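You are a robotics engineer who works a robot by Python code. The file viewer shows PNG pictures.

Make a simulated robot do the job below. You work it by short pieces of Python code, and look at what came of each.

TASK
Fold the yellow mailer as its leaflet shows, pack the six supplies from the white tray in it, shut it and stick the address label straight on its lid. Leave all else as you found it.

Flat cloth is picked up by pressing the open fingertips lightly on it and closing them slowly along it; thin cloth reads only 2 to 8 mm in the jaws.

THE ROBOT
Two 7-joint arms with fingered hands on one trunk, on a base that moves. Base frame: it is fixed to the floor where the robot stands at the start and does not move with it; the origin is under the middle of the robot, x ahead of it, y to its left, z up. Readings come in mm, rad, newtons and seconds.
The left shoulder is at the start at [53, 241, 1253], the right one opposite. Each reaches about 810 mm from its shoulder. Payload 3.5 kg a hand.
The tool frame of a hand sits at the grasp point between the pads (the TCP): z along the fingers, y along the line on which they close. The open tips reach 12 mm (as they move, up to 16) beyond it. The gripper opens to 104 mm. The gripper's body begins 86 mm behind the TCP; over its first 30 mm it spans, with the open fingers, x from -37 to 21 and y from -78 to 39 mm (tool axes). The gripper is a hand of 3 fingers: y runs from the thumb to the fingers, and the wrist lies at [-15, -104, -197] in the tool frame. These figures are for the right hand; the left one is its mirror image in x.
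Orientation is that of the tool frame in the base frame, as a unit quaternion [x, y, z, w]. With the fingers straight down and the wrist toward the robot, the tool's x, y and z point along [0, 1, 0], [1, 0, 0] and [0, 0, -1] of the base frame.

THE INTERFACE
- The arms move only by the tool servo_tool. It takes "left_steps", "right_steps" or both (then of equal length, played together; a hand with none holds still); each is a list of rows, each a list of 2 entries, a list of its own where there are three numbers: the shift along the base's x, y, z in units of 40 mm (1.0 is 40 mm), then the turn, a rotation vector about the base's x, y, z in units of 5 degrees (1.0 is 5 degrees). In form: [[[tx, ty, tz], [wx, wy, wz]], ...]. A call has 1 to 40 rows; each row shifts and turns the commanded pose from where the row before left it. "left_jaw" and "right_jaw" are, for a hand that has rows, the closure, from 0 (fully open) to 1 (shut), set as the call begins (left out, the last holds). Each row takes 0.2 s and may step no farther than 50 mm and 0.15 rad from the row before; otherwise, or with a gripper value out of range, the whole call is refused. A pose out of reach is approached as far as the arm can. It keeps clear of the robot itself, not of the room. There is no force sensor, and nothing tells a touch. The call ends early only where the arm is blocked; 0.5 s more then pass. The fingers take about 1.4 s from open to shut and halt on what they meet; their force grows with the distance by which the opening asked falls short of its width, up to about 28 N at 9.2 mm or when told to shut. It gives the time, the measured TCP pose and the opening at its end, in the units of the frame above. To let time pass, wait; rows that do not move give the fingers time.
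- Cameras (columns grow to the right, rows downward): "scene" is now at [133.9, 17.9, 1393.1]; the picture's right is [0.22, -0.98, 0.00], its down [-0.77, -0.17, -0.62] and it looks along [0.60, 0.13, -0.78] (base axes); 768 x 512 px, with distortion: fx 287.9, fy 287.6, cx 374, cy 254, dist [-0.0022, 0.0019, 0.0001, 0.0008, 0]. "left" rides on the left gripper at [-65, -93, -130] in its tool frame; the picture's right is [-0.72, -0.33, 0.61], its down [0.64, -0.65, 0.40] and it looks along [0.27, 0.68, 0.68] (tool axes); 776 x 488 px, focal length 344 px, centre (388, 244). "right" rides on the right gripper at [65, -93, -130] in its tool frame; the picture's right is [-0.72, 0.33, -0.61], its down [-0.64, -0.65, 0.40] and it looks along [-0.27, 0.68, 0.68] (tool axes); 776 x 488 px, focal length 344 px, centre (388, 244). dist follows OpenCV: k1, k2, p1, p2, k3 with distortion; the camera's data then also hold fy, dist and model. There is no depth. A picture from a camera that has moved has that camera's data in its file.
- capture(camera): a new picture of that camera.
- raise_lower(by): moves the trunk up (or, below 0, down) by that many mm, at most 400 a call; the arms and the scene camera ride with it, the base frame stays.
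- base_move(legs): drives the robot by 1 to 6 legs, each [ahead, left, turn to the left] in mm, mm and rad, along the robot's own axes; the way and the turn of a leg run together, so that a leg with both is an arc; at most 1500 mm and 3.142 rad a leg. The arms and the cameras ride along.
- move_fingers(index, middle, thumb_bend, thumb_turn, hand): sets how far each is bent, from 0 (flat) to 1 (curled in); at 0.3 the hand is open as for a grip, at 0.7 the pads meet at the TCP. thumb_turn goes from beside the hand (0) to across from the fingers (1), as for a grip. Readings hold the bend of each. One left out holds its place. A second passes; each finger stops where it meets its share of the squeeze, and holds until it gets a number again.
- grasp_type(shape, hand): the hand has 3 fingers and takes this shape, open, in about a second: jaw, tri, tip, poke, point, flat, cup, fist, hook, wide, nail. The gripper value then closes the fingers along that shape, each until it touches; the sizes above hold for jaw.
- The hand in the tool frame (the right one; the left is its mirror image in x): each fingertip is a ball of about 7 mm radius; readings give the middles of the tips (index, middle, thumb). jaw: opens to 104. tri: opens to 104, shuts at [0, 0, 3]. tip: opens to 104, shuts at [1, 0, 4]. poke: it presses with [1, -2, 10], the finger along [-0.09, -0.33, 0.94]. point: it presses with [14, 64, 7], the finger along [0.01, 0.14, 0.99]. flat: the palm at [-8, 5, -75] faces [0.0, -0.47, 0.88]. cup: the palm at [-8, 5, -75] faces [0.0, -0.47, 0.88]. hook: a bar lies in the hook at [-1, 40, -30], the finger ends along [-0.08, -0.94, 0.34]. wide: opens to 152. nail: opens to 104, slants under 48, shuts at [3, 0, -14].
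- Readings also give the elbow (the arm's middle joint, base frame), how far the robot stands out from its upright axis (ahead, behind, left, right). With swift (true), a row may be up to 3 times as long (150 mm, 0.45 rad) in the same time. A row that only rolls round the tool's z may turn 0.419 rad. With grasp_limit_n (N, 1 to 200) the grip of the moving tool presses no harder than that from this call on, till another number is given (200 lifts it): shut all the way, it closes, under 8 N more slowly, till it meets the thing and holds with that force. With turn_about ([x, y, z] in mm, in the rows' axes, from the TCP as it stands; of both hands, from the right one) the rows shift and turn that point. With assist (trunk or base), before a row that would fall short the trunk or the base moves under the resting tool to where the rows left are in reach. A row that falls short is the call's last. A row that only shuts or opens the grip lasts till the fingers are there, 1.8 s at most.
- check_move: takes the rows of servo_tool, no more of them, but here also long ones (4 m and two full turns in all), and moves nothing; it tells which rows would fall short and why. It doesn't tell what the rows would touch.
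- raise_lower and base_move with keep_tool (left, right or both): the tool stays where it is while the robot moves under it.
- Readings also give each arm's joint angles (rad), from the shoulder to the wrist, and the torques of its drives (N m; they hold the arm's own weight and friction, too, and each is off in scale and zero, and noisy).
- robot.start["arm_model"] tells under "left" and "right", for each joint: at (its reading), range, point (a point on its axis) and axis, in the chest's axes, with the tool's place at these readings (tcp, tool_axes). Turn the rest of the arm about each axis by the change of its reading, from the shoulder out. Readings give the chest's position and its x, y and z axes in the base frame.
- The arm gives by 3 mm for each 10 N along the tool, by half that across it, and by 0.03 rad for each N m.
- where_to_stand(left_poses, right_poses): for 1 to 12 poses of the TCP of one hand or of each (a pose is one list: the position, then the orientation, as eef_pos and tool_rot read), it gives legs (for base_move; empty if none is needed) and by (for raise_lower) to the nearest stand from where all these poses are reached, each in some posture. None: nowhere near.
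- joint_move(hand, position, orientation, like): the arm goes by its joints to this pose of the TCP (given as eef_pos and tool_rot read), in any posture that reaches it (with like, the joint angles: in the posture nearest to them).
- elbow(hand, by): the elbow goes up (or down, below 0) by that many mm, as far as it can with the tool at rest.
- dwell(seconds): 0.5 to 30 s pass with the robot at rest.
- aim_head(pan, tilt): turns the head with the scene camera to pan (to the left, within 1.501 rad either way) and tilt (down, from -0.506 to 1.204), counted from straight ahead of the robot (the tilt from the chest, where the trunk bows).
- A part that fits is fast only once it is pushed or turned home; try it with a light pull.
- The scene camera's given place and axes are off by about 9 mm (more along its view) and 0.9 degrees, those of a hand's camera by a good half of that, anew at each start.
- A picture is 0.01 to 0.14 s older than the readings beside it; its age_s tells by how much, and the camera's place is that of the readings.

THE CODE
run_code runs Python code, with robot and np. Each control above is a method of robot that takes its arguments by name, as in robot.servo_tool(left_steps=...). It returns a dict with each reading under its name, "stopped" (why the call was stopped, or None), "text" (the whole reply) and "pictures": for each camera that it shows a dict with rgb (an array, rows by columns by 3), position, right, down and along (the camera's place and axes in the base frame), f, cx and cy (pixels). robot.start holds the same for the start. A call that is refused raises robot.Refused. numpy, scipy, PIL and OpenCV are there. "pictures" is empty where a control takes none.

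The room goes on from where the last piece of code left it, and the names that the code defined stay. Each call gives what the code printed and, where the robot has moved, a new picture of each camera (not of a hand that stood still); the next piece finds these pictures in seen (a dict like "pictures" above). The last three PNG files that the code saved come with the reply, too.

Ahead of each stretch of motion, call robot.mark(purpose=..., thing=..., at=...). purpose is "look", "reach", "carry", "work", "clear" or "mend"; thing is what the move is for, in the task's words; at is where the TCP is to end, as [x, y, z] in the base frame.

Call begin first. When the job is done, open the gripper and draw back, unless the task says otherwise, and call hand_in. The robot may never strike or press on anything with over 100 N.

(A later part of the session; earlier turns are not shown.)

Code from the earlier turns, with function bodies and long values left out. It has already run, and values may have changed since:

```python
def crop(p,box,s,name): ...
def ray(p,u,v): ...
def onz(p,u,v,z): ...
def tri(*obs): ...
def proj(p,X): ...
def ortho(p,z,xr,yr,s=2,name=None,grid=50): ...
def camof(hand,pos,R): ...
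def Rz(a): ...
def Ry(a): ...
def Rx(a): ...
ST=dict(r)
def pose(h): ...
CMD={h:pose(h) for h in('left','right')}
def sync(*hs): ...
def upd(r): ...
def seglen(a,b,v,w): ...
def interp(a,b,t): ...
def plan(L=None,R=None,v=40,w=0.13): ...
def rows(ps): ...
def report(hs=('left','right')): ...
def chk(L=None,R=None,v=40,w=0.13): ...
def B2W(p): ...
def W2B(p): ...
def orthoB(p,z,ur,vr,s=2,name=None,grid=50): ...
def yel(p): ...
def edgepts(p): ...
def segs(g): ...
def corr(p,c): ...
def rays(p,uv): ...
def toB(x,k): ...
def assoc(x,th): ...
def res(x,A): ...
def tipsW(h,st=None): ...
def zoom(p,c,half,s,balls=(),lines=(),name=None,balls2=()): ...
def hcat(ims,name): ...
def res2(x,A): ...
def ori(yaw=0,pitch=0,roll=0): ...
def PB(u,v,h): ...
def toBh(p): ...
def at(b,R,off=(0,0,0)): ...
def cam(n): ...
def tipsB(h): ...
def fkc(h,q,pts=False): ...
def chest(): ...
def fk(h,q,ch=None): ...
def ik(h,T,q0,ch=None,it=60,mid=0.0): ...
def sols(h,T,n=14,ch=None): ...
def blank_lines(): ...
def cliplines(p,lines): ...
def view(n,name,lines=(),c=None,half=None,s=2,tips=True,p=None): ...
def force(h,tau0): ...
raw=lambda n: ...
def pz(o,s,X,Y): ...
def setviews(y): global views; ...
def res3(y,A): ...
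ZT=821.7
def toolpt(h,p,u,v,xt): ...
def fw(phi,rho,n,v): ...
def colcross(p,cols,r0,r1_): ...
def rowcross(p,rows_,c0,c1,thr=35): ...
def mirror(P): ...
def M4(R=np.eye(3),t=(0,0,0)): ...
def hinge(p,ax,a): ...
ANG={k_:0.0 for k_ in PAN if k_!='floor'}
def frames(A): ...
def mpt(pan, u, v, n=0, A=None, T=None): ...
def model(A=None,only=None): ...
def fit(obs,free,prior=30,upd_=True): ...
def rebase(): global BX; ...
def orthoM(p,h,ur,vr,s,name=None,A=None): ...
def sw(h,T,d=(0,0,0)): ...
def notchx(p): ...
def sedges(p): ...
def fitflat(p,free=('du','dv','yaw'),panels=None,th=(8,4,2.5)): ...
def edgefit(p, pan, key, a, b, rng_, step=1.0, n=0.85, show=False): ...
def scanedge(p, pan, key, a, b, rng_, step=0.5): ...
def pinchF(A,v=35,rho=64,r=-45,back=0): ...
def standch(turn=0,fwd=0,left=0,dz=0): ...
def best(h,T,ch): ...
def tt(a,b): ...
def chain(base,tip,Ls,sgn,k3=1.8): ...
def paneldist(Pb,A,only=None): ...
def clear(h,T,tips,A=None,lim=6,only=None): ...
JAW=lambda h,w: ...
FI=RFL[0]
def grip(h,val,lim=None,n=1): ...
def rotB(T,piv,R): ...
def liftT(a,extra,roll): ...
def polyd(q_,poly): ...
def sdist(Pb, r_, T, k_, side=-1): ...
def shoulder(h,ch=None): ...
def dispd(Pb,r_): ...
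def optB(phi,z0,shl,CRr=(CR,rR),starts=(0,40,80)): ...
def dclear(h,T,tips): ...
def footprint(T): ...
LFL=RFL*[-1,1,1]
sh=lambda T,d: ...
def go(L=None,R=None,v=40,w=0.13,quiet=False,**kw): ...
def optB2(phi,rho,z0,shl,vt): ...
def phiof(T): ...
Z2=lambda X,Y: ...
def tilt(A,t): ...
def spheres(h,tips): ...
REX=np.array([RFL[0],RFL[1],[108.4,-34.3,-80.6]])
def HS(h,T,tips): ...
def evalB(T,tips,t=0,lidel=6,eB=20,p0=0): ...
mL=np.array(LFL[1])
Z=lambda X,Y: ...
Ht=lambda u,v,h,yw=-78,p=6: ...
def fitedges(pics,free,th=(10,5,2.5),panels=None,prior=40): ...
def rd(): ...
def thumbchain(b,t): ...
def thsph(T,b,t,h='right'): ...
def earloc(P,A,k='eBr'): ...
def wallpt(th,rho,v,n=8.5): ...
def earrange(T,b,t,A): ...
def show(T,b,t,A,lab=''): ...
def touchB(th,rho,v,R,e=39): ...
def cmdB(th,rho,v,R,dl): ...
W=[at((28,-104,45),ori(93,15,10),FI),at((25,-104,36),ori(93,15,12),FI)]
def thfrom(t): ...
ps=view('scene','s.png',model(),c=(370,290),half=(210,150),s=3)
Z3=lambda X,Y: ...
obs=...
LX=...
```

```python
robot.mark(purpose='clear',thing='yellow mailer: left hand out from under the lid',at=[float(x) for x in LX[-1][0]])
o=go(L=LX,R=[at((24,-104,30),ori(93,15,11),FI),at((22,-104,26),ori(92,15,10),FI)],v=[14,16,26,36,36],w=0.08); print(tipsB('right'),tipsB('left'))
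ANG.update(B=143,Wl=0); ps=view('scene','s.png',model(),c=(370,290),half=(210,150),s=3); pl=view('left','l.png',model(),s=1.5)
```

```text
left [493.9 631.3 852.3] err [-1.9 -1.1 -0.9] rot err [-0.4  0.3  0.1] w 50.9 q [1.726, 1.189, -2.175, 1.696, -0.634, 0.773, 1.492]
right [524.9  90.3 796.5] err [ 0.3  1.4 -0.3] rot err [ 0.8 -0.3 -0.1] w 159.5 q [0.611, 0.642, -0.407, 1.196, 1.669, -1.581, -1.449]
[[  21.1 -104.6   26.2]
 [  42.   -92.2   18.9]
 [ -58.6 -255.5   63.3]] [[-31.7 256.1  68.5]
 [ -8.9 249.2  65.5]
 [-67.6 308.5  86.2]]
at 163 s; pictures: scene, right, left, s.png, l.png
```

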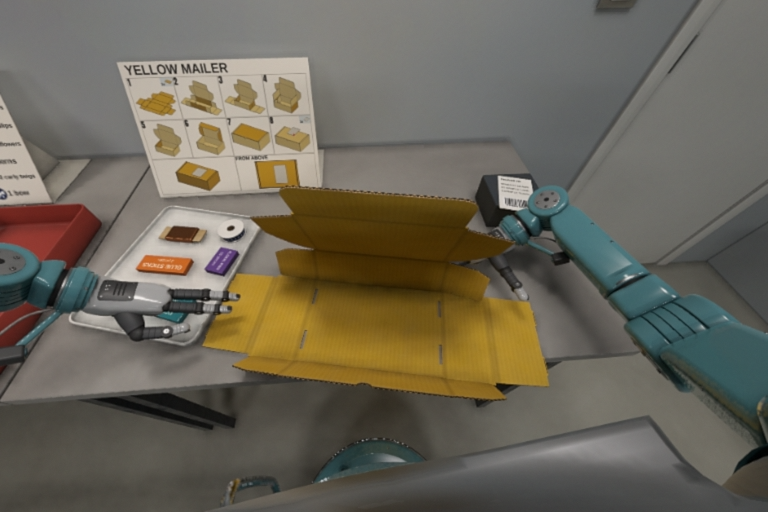

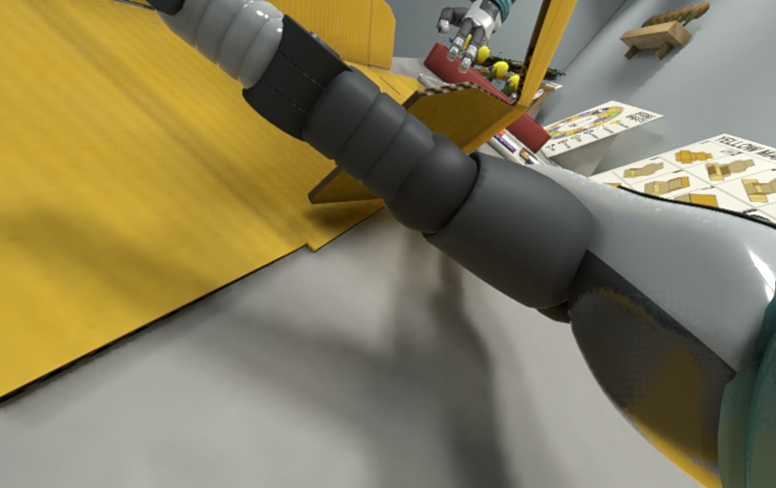

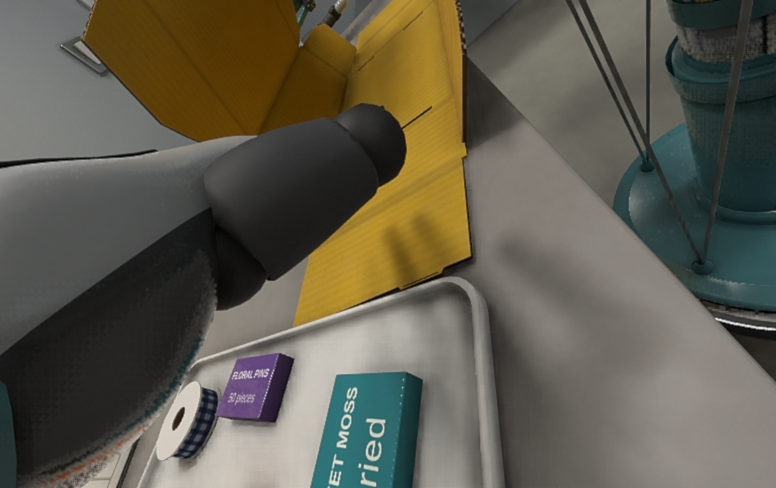

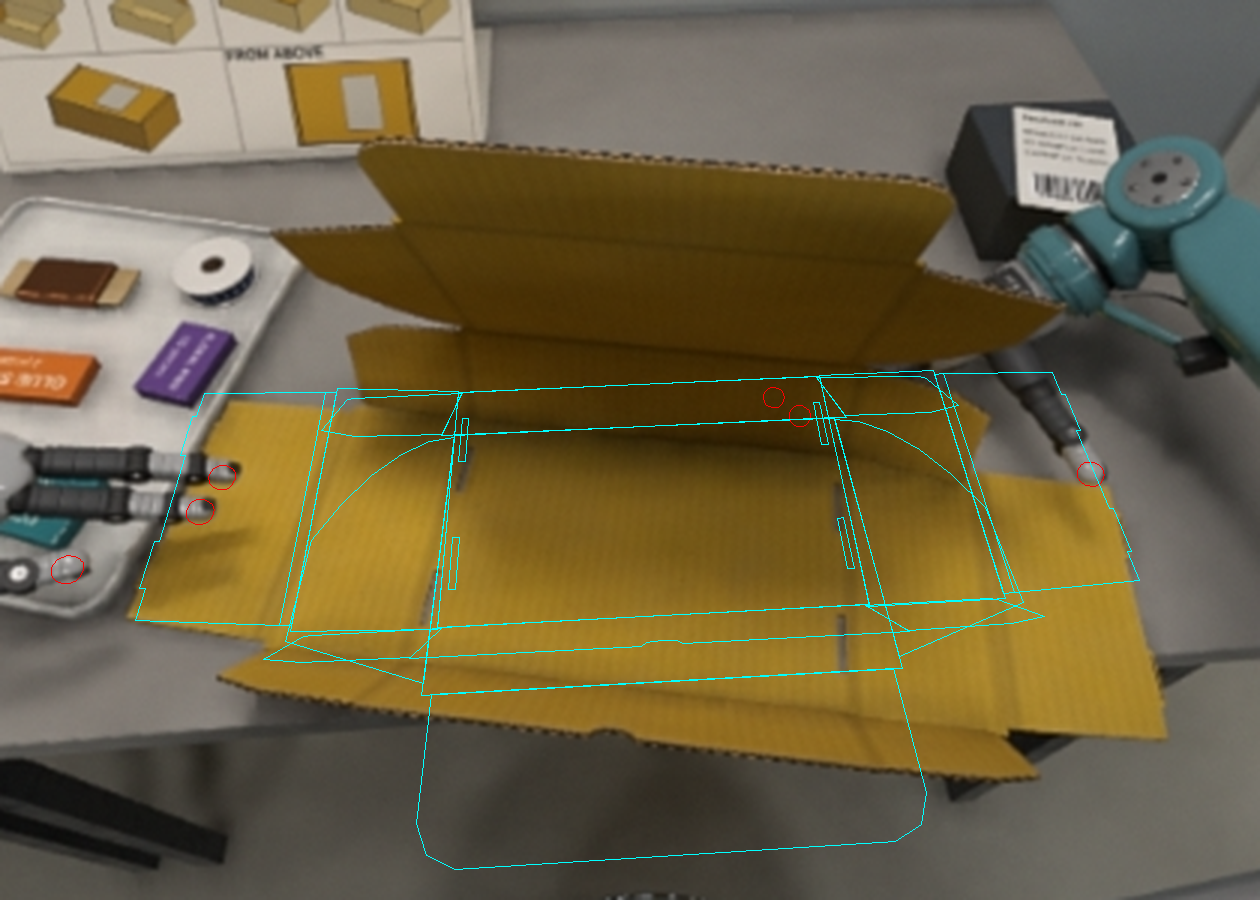

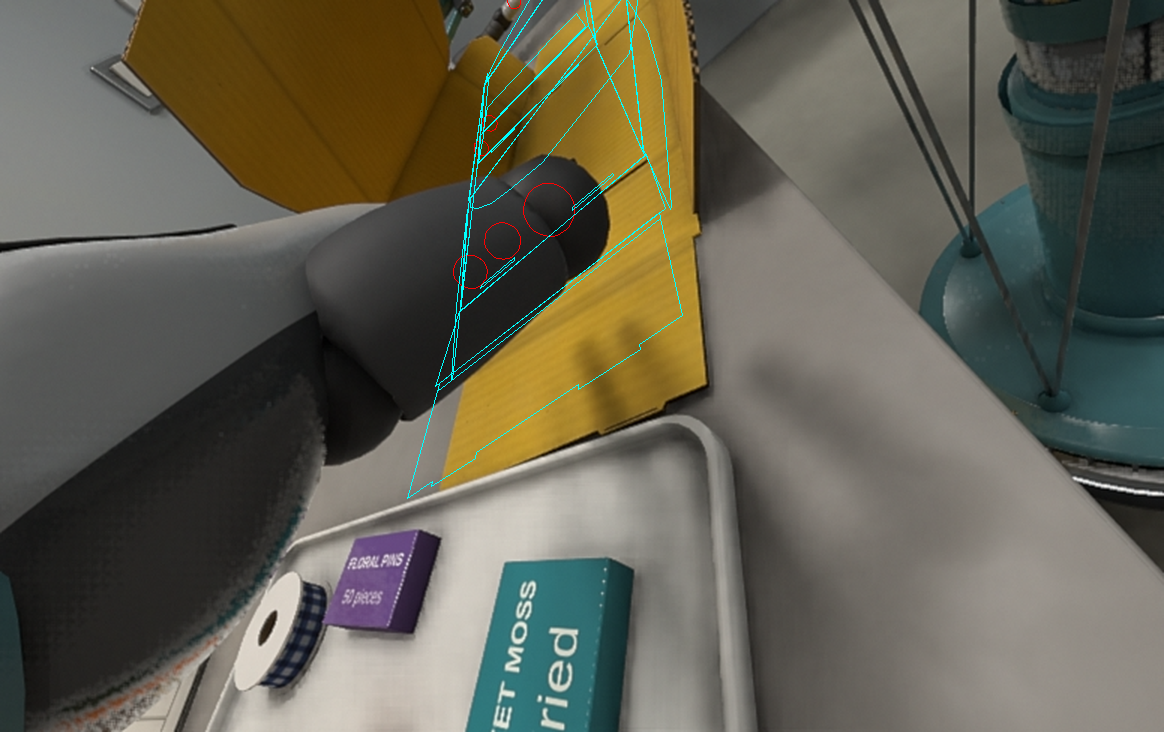

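```python
ps=cam('scene'); pr=cam('right'); pl=cam('left')
obs=[(ps,Z3(272,234),('Wl',300,193.5)),(ps,Z3(1063,310),('Wr',300,-193.5)),(ps,Z3(398,222),('lid',332,120)),(ps,Z3(920,264),('lid',332,-120)),(ps,Z3(346,336),('eBl',149,208)),(ps,Z3(460,328),('lid',168,120)),
(ps,Z3(1168,739),('Ir',-79,-302)),(ps,Z3(127,616),('Il',-79,302)),(ps,Z3(217,677),('eFl',-149,208)),(ps,Z3(1041,775),('eFr',-149,-208)),(ps,Z3(990,417),('eBr',149,-208)),(ps,Z3(229,402),('Il',79,302)),
(ps,Z3(841,615),('floor',-27.5,-124)),(ps,Z3(843,672),('floor',-62,-124)),(ps,Z3(838,484),('floor',62,-124)),(ps,Z3(424,626),('floor',-62,124)),(ps,Z3(461,489),('floor',27.5,124)),
(pr,np.array([313,251.]),('Sr',86,-215)),(pr,np.array([310,200.]),('eBr',90,-207)),(pl,np.array([471,257.]),('Il',-79,302))]
ANG.update(B=72,lid=33,Wl=-5,yaw=-12,du=-50,Sl=0,eBr=30); fit(obs,['du','dv','yaw','B','lid','Wl','Wr','F','Sl','eBr','eBl','tuck'],prior=60)
ps=view('scene','s.png',model(),c=(370,290),half=(230,150),s=3,p=ps)
EDGE=np.array([onz(ps,*Z3(X,Y),ZT) for X,Y in[(20,742),(1230,652)]]); print(toBh(EDGE).round())
TRAY=np.array([onz(ps,*Z3(X,Y),ZT+20) for X,Y in[(306,245),(125,570)]]); print(toBh(TRAY).round())
for k_ in [('floor',-85,131),('floor',-85,-131),('floor',85,131),('floor',85,-131),('Il',-79,302),('Il',79,302),('Ir',79,-302),('Ir',-79,-302),('tuck',409,0)]: print(k_,mpt(*k_).round())
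```

```text
{'du': -52.8, 'dv': 8.6, 'yaw': -12.5, 'B': 75.4, 'lid': 35.4, 'Wl': -0.6, 'Wr': 2.8, 'F': 60.9, 'Sl': 0.3, 'eBr': 12.4, 'eBl': -0.7, 'tuck': 0.0} res [0.  0.4 1.  1.6 0.6 5.  1.5 2.  0.1 0.1 0.5 1.  0.7 1.1 0.5 0.6 1.6 2.3 0.3 0.6]
[[-127.  362.    0.]
 [-150. -328.    0.]]
[[220. 244.  20.]
 [-40. 318.  20.]]
('floor', -85, 131) [-107.  154.    1.]
('floor', -85, -131) [-163. -100.    1.]
('floor', 85, 131) [ 58. 117.   1.]
('floor', 85, -131) [   2. -136.    1.]
('Il', -79, 302) [-65. 318.   2.]
('Il', 79, 302) [ 88. 284.   2.]
('Ir', 79, -302) [ -41. -301.    1.]
('Ir', -79, -302) [-194. -267.    1.]
('tuck', 409, 0) [-33.   4. 304.]
at 163 s; pictures: s.png
```

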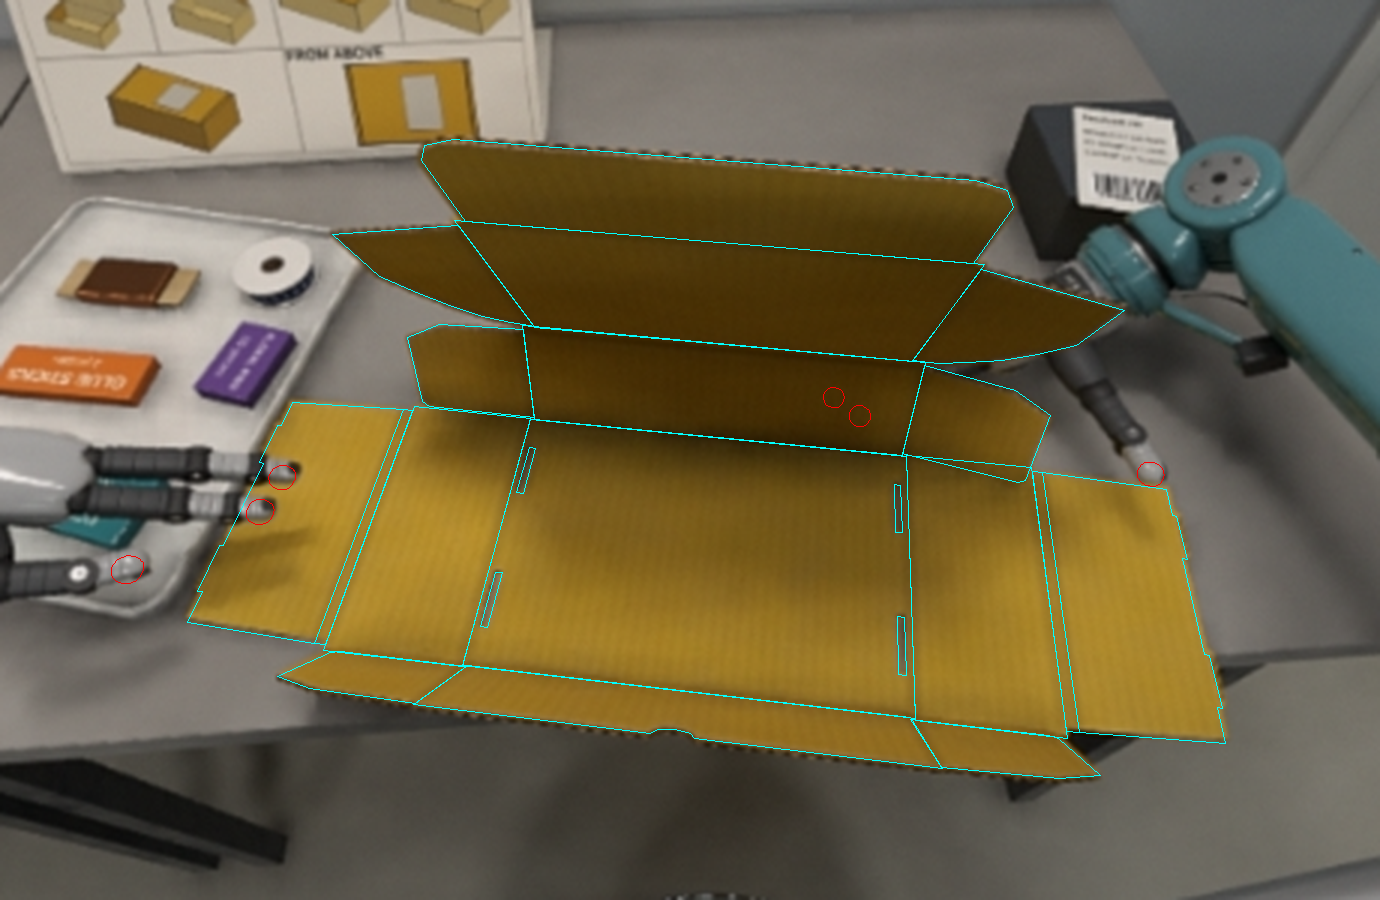

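```python
rebase(); print(toBh(EDGE).round(),toBh(TRAY).round(),tipsB('right'),tipsB('left'))
ANG.update(Sl=0,Wl=0,Wr=2,eBl=0)
LHo=lambda h,yw=-88,p=4:at((-22,178,h),ori(yw,p),mL)
def stateB(th):
    A=dict(ANG,B=th,lid=40,eBr=12 if th<100 else 3)
    Hh=np.array([84.3+82.3*np.cos(np.radians(th)),82.3*np.sin(np.radians(th))]); d=np.array([-125,73])-Hh
    A['lid']=min(40,np.degrees(np.arctan2(d[1],d[0]))%360-th); return A
for th in(75,100,120,135,150,165,176): A=stateB(th); print(th,round(A['lid']),clear('left',LHo(9),LFL,A,lim=10))
RP=[((108,-90,60),ori(100,17,8)),((116,-88,97),ori(96,20,5)),((80,-86,99),ori(95,18,5)),((44,-86,90),ori(94,16,6)),((22,-86,75),ori(93,15,6)),((5,-86,55),ori(92,15,6)),((-2,-86,36),ori(92,15,5)),((-3,-86,18),ori(92,15,4)),((-2,-86,4),ori(92,15,3))]
for (b,R),th in zip(RP,(75,75,90,110,125,140,155,170,177)):
    T=at(b,R,FI); print(b,clear('right',T,REX,stateB(th),lim=8),dclear('right',T,REX),sw('right',T)[0])
o=chk(L=[LHo(35),LHo(-14)],R=[at(b,R,FI) for b,R in RP],v=20)
```

```text
{'o': array([453.46, 293.65,   0.  ]), 'a': np.float64(-16.20747816896797)}
[[-149.  329.    0.]
 [ -22. -350.    0.]] [[216. 289.  20.]
 [-54. 305.  20.]] [[  96.5  -94.6   26.2]
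 [ 114.3  -77.9   18.9]
 [  51.3 -259.2   63.3]] [[-32.9 246.2  68.5]
 [ -9.2 244.4  65.5]
 [-79.3 289.6  86.2]]
75 40 {'Sl': ('mid3', 0.0), 'table': ('mid3', 1.7)}
100 40 {'Sl': ('mid3', 0.0), 'table': ('mid3', 1.7)}
120 40 {'Sl': ('mid3', 0.0), 'table': ('mid3', 1.7)}
135 39 {'Sl': ('mid3', 0.0), 'table': ('mid3', 1.7)}
150 17 {'Sl': ('mid3', 0.0), 'table': ('mid3', 1.7)}
165 -7 {'Sl': ('mid3', 0.0), 'Wl': ('idx2', 7.6), 'table': ('mid3', 1.7)}
176 -24 {'Sl': ('mid3', 0.0), 'Wl': ('idx2', 1.9), 'table': ('mid3', 1.7)}
(108, -90, 60) {'B': ('idx2', -0.6), 'lid': ('idx2', 0.5), 'eBr': ('idx1', 6.5), 'Wr': ('idx2', 3.7)} ('wrist', 52.7) 487
(116, -88, 97) {} ('wrist', 81.3) 463
(80, -86, 99) {'lid': ('idx3', -1.3)} ('wrist', 115.0) 421
(44, -86, 90) {'B': ('mid3', 1.8), 'lid': ('idx3', -4.0)} ('wrist', 143.1) 388
(22, -86, 75) {'B': ('mid3', -3.5), 'lid': ('idx3', -5.6)} ('wrist', 159.7) 371
(5, -86, 55) {'B': ('mid3', -7.3), 'lid': ('idx3', -7.2)} ('wrist', 170.9) 365
(-2, -86, 36) {'B': ('mid3', -7.2), 'lid': ('idx3', -5.3)} ('wrist', 173.6) 368
(-3, -86, 18) {'floor': ('mid3', 3.8), 'B': ('mid3', -7.9), 'lid': ('idx3', -8.1), 'table': ('mid3', 5.5)} ('wrist', 172.4) 376
(-2, -86, 4) {'floor': ('mid3', -6.5), 'B': ('mid3', -6.5), 'lid': ('idx3', -5.2), 'table': ('mid3', -8.1)} ('wrist', 171.4) 384
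every row is in reach
left fingertips at the last pose, as now bent (base frame): [[463.0, 486.0, 813.0], [482.0, 471.0, 809.0], [449.0, 547.0, 835.0]]
right fingertips at the last pose, as now bent (base frame): [[427.0, 211.0, 826.0], [452.0, 217.0, 821.0], [301.0, 94.0, 853.0]]
at 163 s; pictures: scene
```

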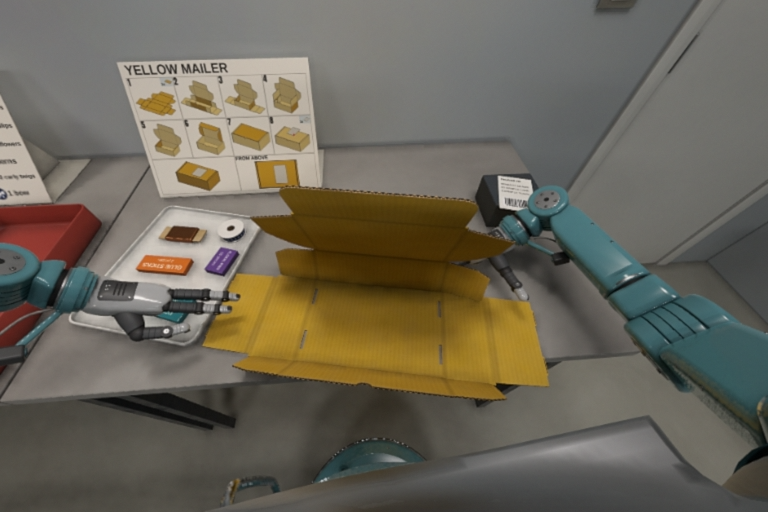

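```python
RP[0]=((113,-90,60),ori(100,17,8))
robot.mark(purpose='work',thing='yellow mailer: crease the back wall flat',at=[float(x) for x in at(*RP[-1],FI)[0]])
o=go(L=[at((-20,186,32),ori(-86,5),mL),at((-22,182,-14),ori(-88,4),mL)],R=[at(b,R,FI) for b,R in RP[:6]],v=[30,16,14,14,12,12],w=0.08)
print(tipsB('right'),tipsB('left'))
ps=view('scene','s.png',model(stateB(141)),c=(370,310),half=(230,150),s=3)
```

```text
left [498.  576.1 789.4] err [-0.5 -1.8  8. ] rot err [-3.4  0.6  0.2] w 51.6 q [1.515, 0.888, -2.093, 1.475, -0.614, 0.853, 1.269]
right [421.6 125.3 829.5] err [0.7 2.4 3.2] rot err [ 2.1 -0.7 -0.8] w 159.6 q [-0.024, 0.859, -0.129, 1.977, 1.67, -1.15, -1.086]
[[   4.3  -85.1   64.1]
 [  24.   -70.4   68.2]
 [ -81.4 -235.8   88.5]] [[-44.8 190.3   5.8]
 [-21.5 179.3   4.3]
 [-75.9 247.2  21.6]]
at 168 s; pictures: scene, right, left, s.png
```

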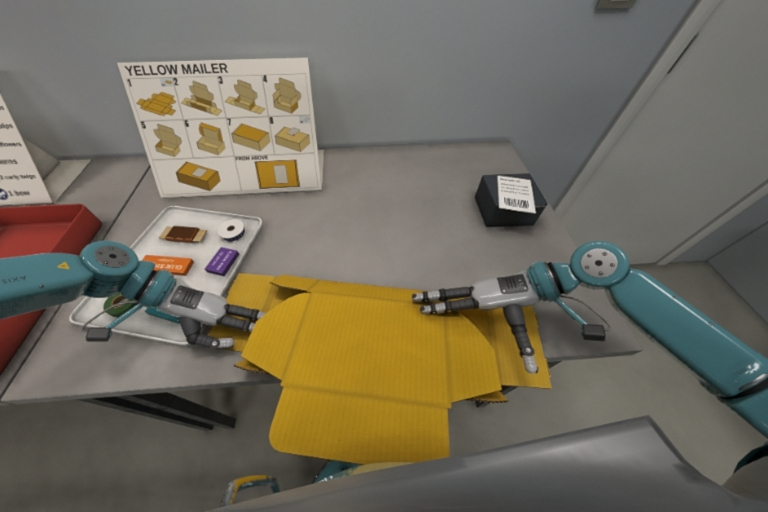

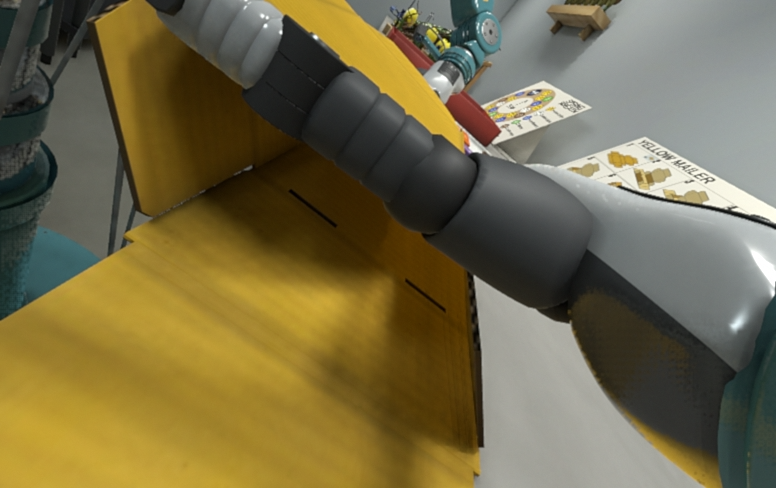

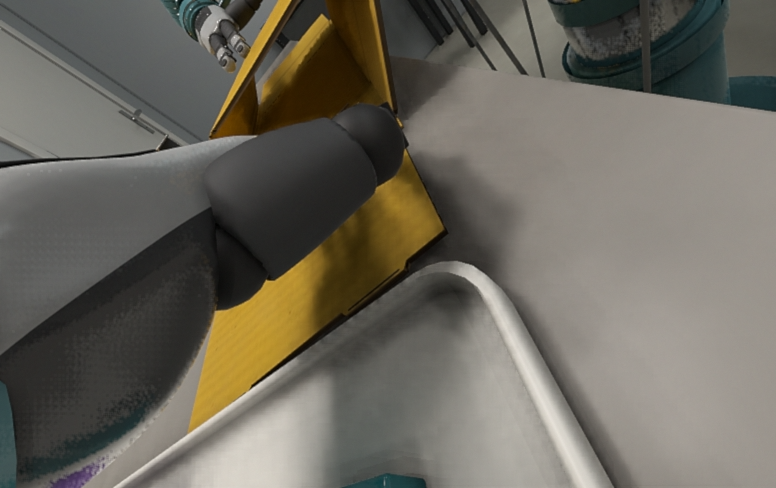

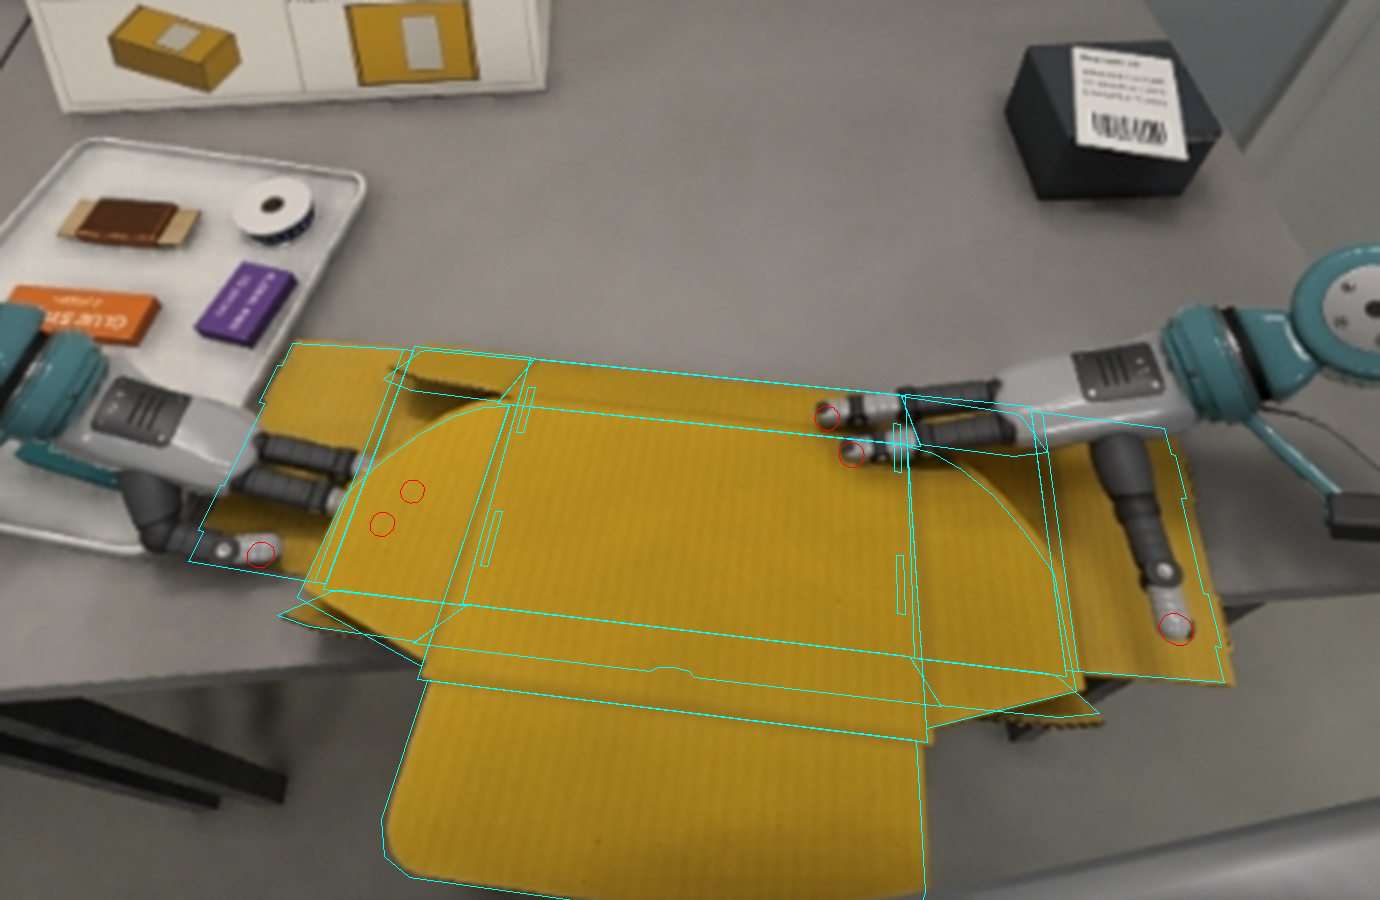

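```python
o=go(R=[at(b,R,FI) for b,R in RP[6:]],v=10,w=0.08)
print(tipsB('right'),tipsB('left'))
ps=view('scene','s.png',model(stateB(172)),c=(370,310),half=(230,150),s=3); pl=view('left','l.png',model(stateB(172)),s=2,c=(300,100),half=(200,100))
```

```text
STOPPED stopped in row 6 (right hand): the arm was blocked; the commanded pose is now the measured one
right [425.4 128.6 806.8] err [10.   4.2 31. ] rot err [ 7.9 -2.9 -1.1] w 163.6 q [-0.101, 0.785, -0.094, 1.902, 1.738, -1.089, -1.299]
[[  10.1  -85.8   59.6]
 [  31.3  -73.7   49.5]
 [ -84.6 -237.3   52.5]] [[-44.9 190.9   7.2]
 [-22.  178.8   7.8]
 [-73.2 244.4  29. ]]
at 171 s; pictures: scene, right, s.png, l.png
```

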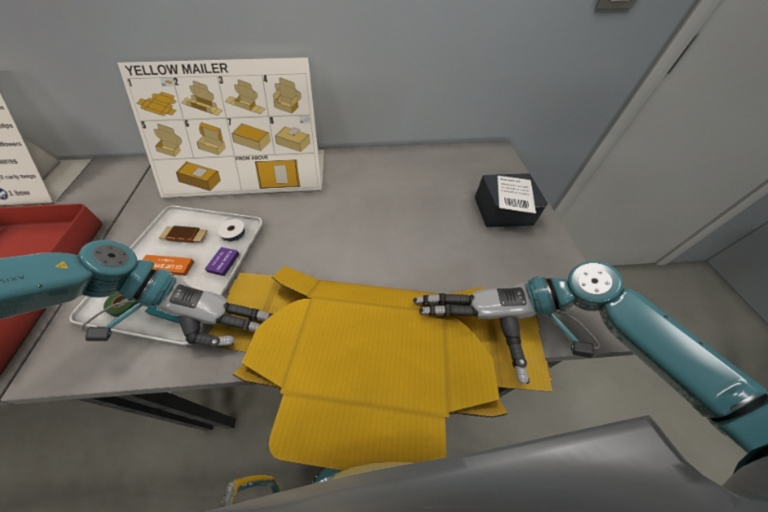

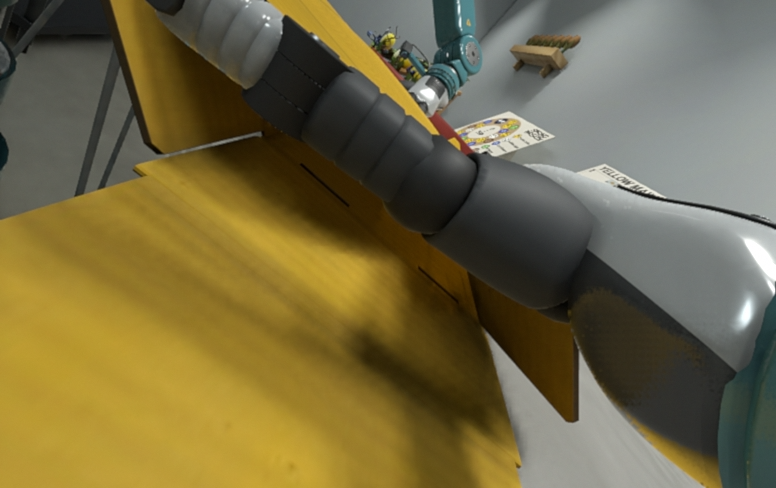

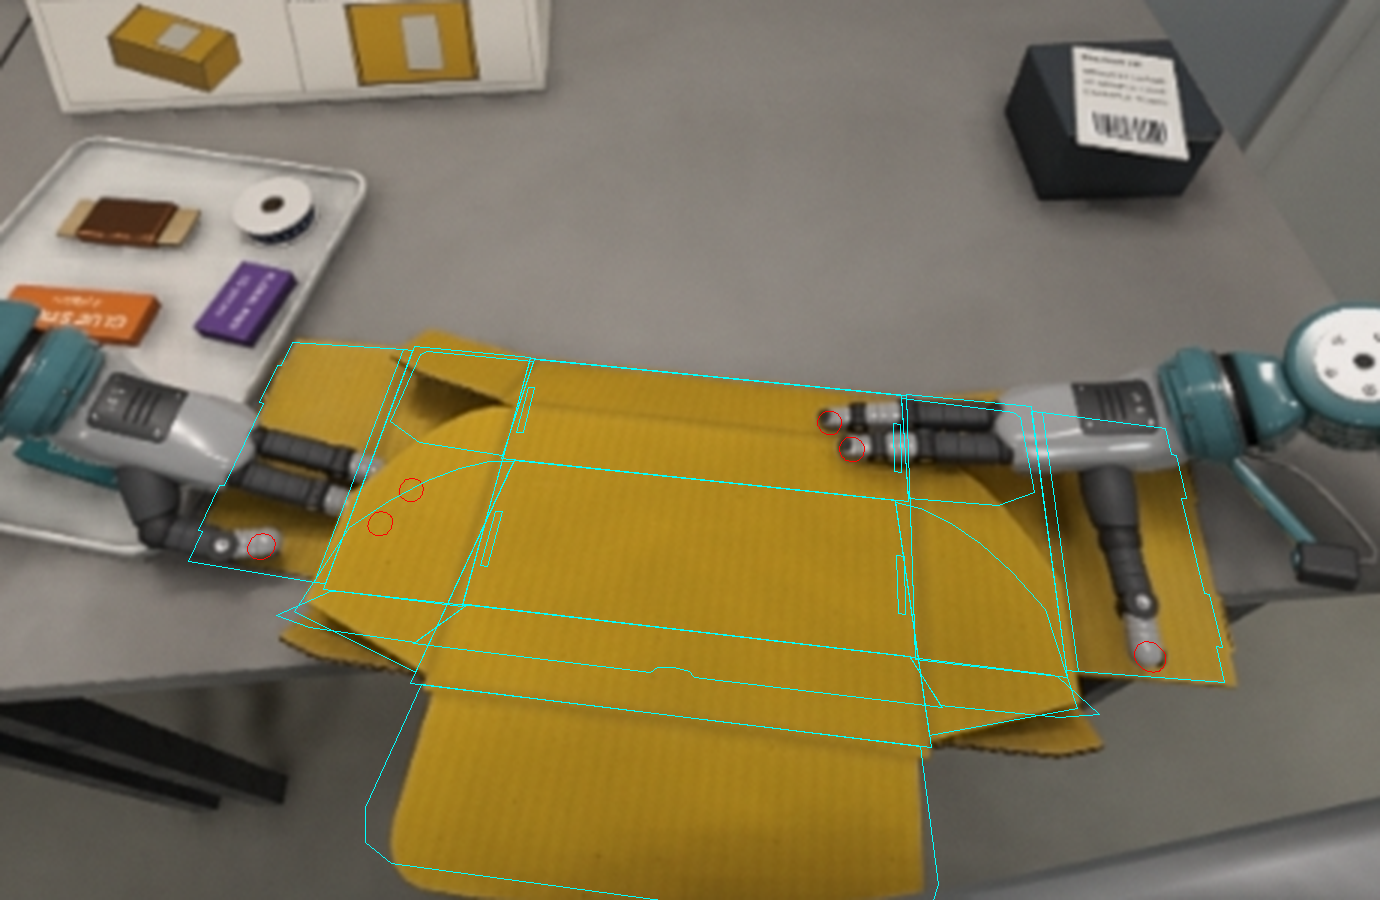

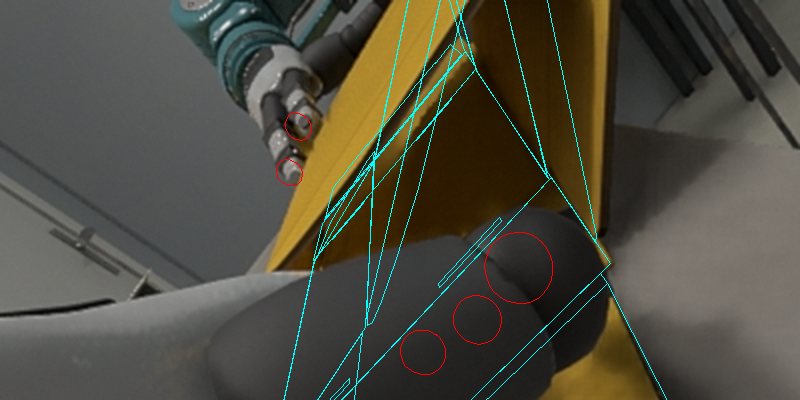

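```python
print(o['text'][:400]); 
ps=cam('scene'); pr=cam('right'); pl=cam('left')
zoom(ps,(385,350),(190,120),4,[],[],'s.png'); zoom(pr,(388,244),(388,244),2,[],[],'r.png'); zoom(pl,(388,244),(388,244),2,[],[],'l.png')
```

```text
time_s: 170.0
left_eef_pos: [498.3, 571.7, 794.6]
left_tool_rot: [0.989, -0.121, -0.005, 0.081]
left_width: 49.3
left_shape: fingers
left_bend: [0.02, 0.01, 0.98, 0.03]
left_fingertips: [[-13.6, 92.5, -19.7], [8.8, 105.4, -18.0], [-39.5, 42.2, -50.3]]
left_joint angles: [1.503, 0.897, -2.07, 1.47, -0.59, 0.873, 1.246]
left_joint torques: [12.68, 1.38, 2.42, -0.8, -1.17, -0.37, 0.23]
left_elbow: [3
at 171 s; pictures: s.png, r.png, l.png
```

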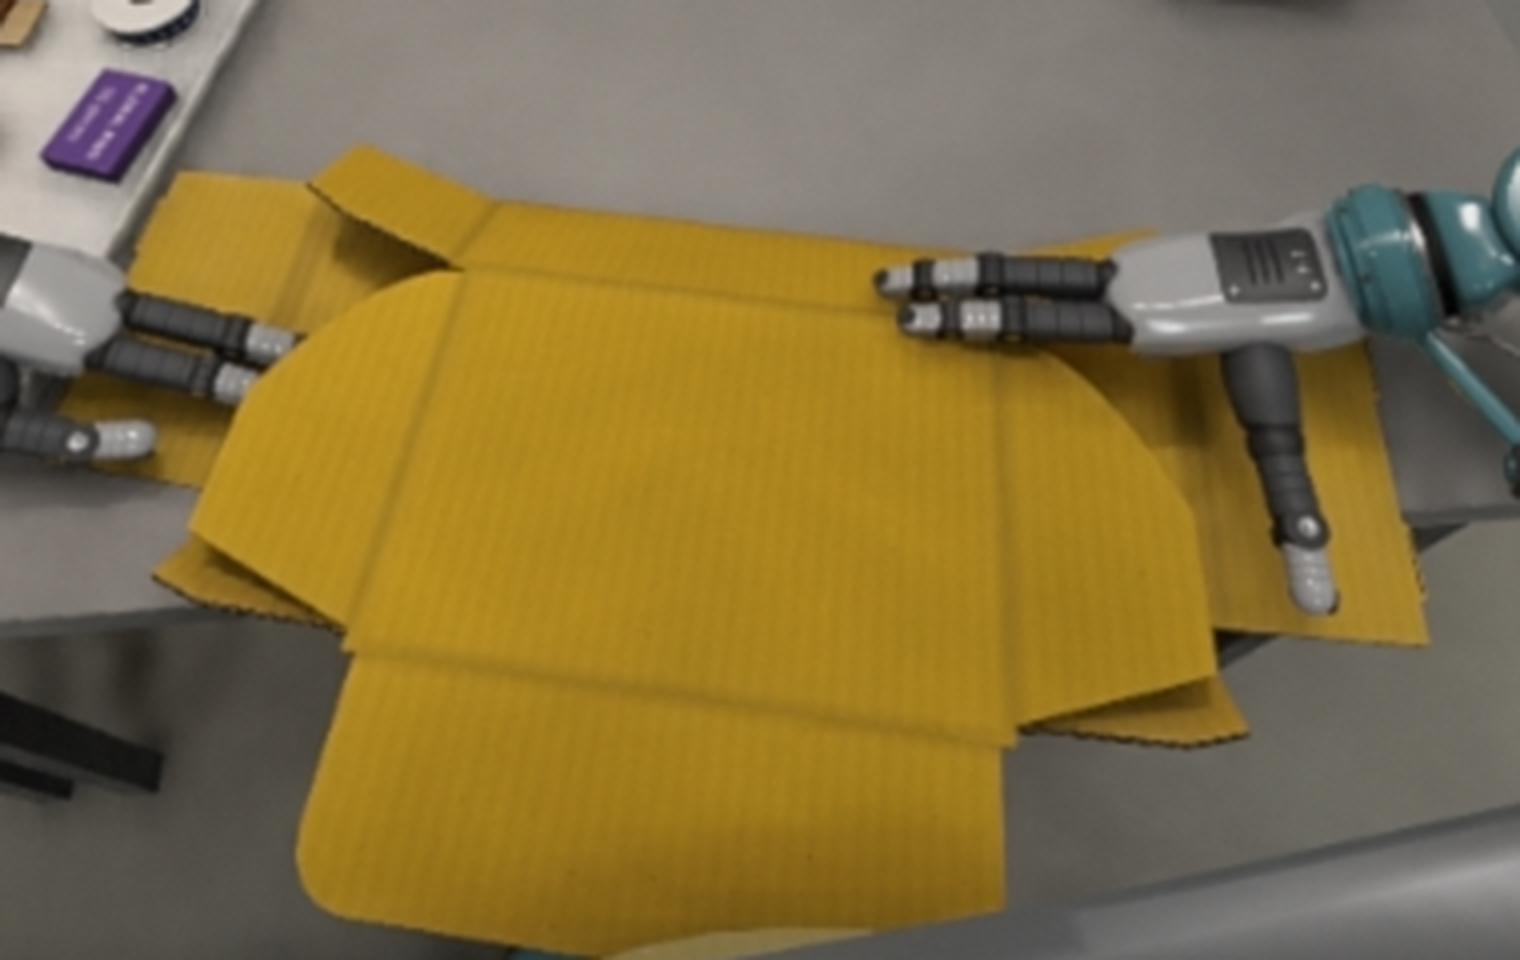

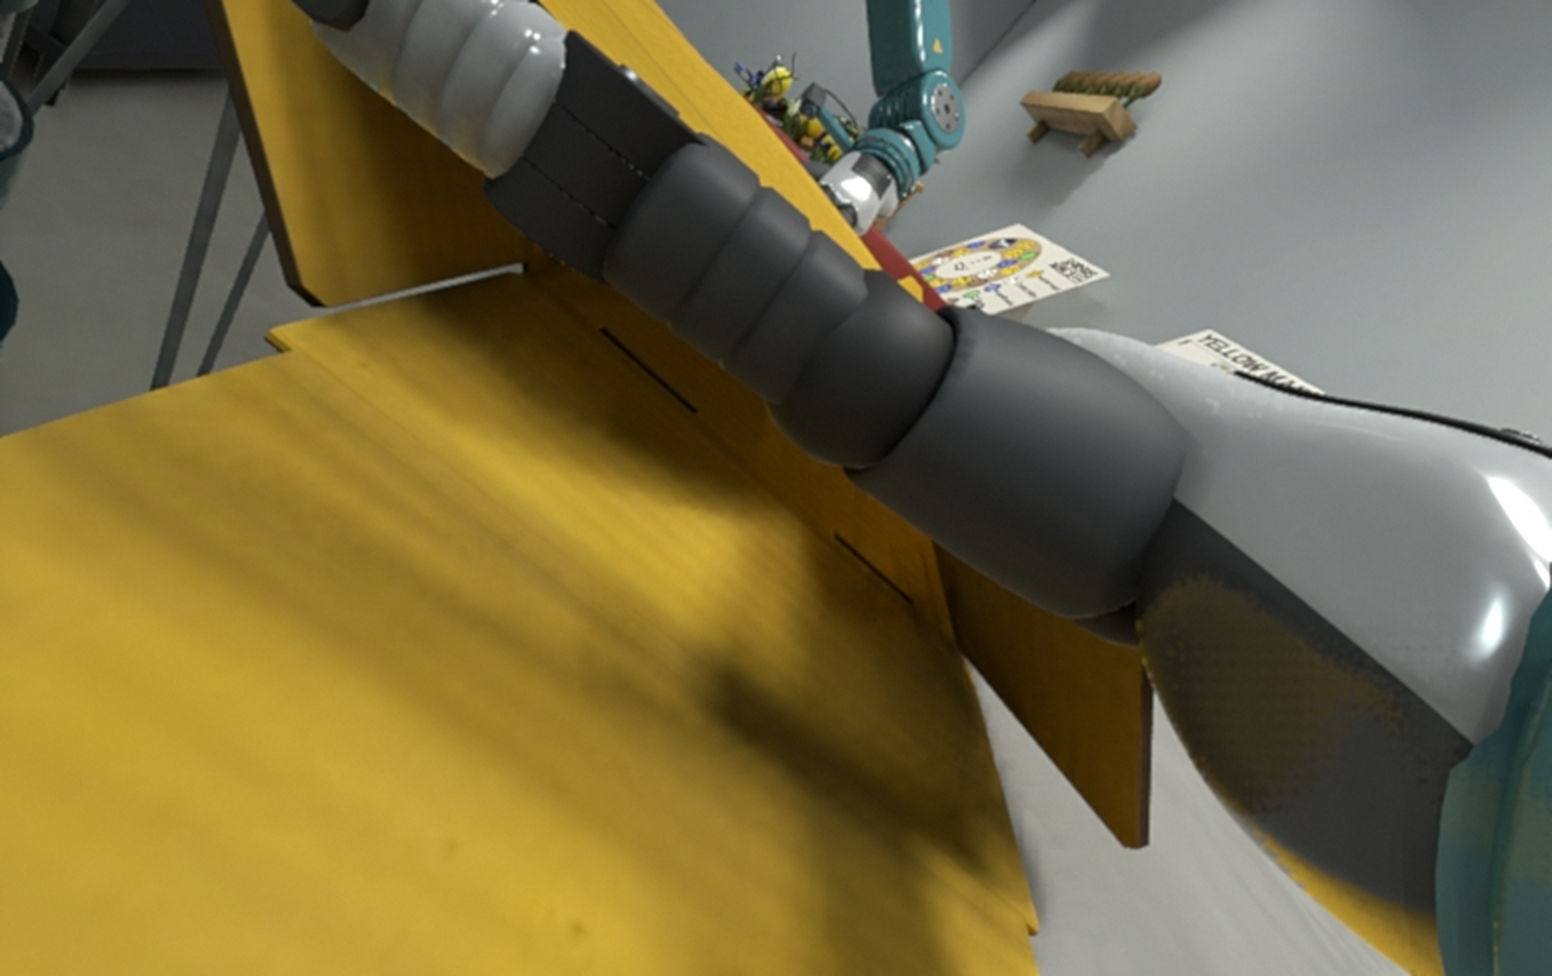

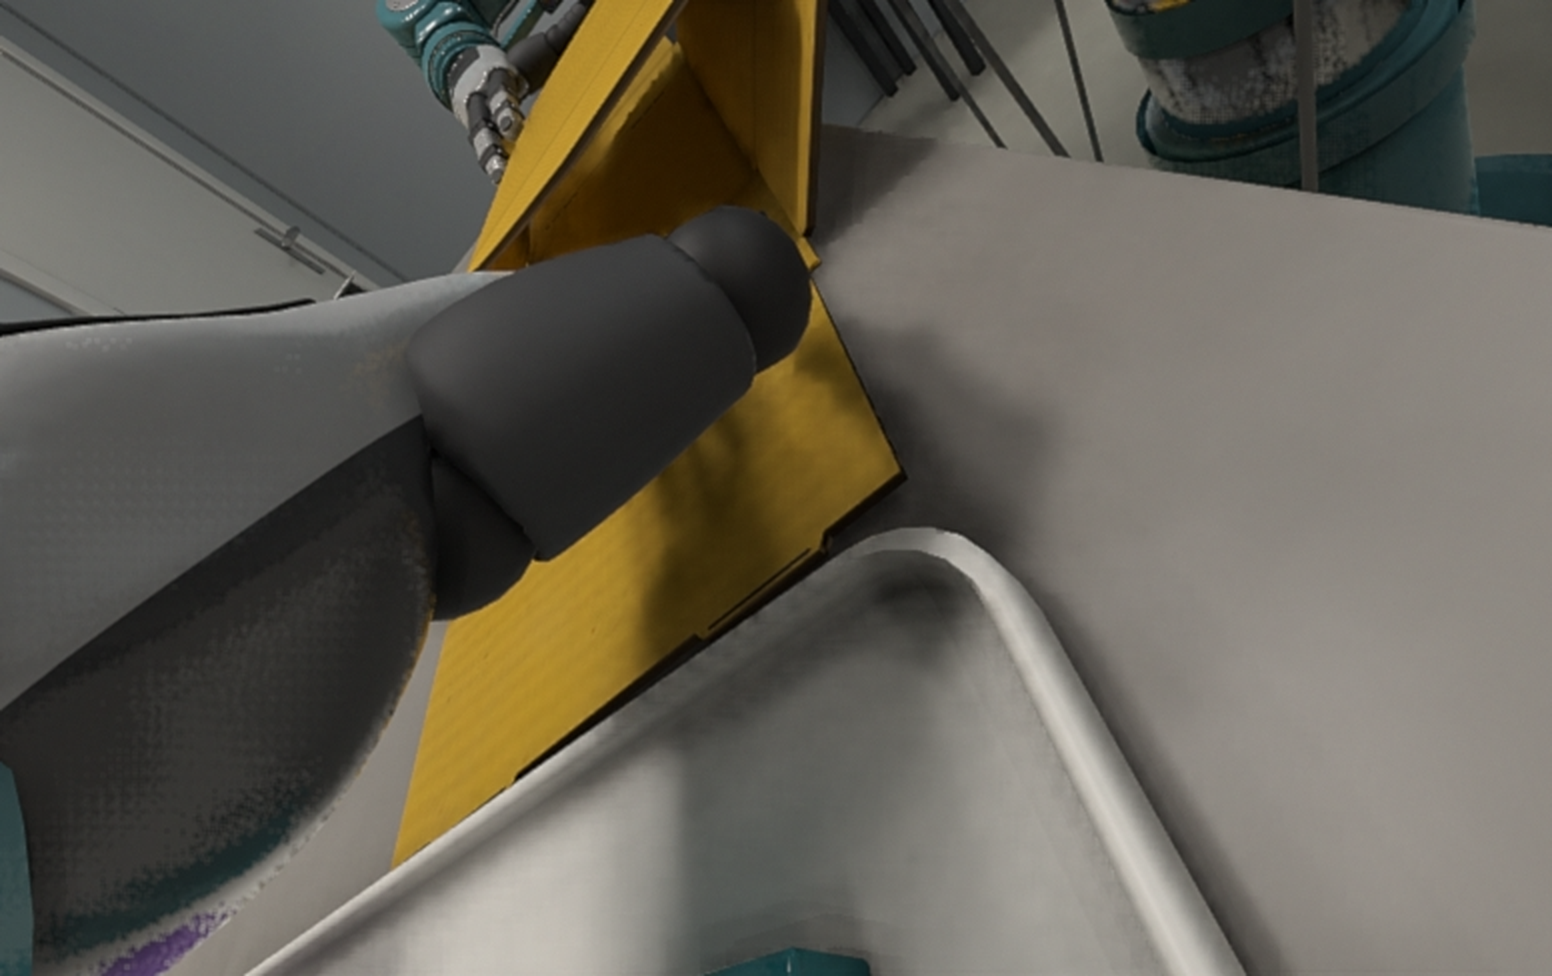

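```python
Z=lambda X,Y:np.array(pz((195,230),4,X,Y))
obs=[(ps,Z(188,528),('Wl',300,193.5)),(ps,Z(1217,672),('Wr',300,-193.5)),(ps,Z(343,650),('lid',332,120)),(ps,Z(1016,747),('lid',332,-120)),(ps,Z(306,184),('eBl',149,208)),(ps,Z(360,145),('eBl',90,207)),(ps,Z(464,270),('lid',168,120)),(ps,Z(495,201),('floor',85,128)),
(ps,Z(1429,645),('Ir',-79,-302)),(ps,Z(152,576),('eFl',-149,208)),(ps,Z(1251,734),('eFr',-149,-208)),(ps,Z(180,170),('Il',79,302)),(ps,Z(330,914),('tuck',409,96)),
(pr,Z2(1038,933),('Sr',86,-215)),(pr,Z2(1135,848),('eBr',88,-206)),(pr,Z2(601,328),('floor',-62,-124)),(pr,Z2(697,411),('floor',-27.5,-124)),(pr,Z2(836,534),('floor',27.5,-124)),(pr,Z2(912,601),('floor',62,-124)),(pr,Z2(266,335),('Sr',-86,-215)),(pr,Z2(300,296),('eFr',-90,-207)),(pl,Z2(903,472),('Il',-79,302))]
ANG.update(B=141,lid=35,F=52,eBl=-20,eBr=-20); fit(obs,['du','dv','dh','tp','tr','yaw','B','lid','Wl','Wr','F','Sr','eBr','eBl','eFl','eFr','tuck'],prior=40)
view('right','r.png',model(),p=pr)
print(mpt('tuck',409,0).round(),PB(*mpt('tuck',409,0)).round(),mpt('F',-168,0).round(),mpt('lid',168,0).round())
print(ST['right_joint torques'])
```

```text
{'du': -4.8, 'dv': -2.6, 'dh': 0.9, 'tp': -0.2, 'tr': 0.2, 'yaw': -1.0, 'B': 142.9, 'lid': 32.1, 'Wl': -2.2, 'Wr': -4.0, 'F': 49.8, 'Sr': -0.1, 'eBr': -17.4, 'eBl': -18.5, 'eFl': -0.2, 'eFr': -0.4, 'tuck': -2.7} res [1.4 0.6 0.4 0.8 0.3 0.8 0.3 1.1 2.8 1.4 0.6 1.3 0.5 0.7 4.4 0.1 0.5 0.2 1.8 0.3 0.2 0.1]
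[-224.    1.   74.] [238. 357. 896.] [-142.   -0.   64.] [14. -3. 51.]
[0.72, 8.13, 0.69, 1.24, -1.72, -0.65, -0.08]
at 171 s; pictures: r.png
```

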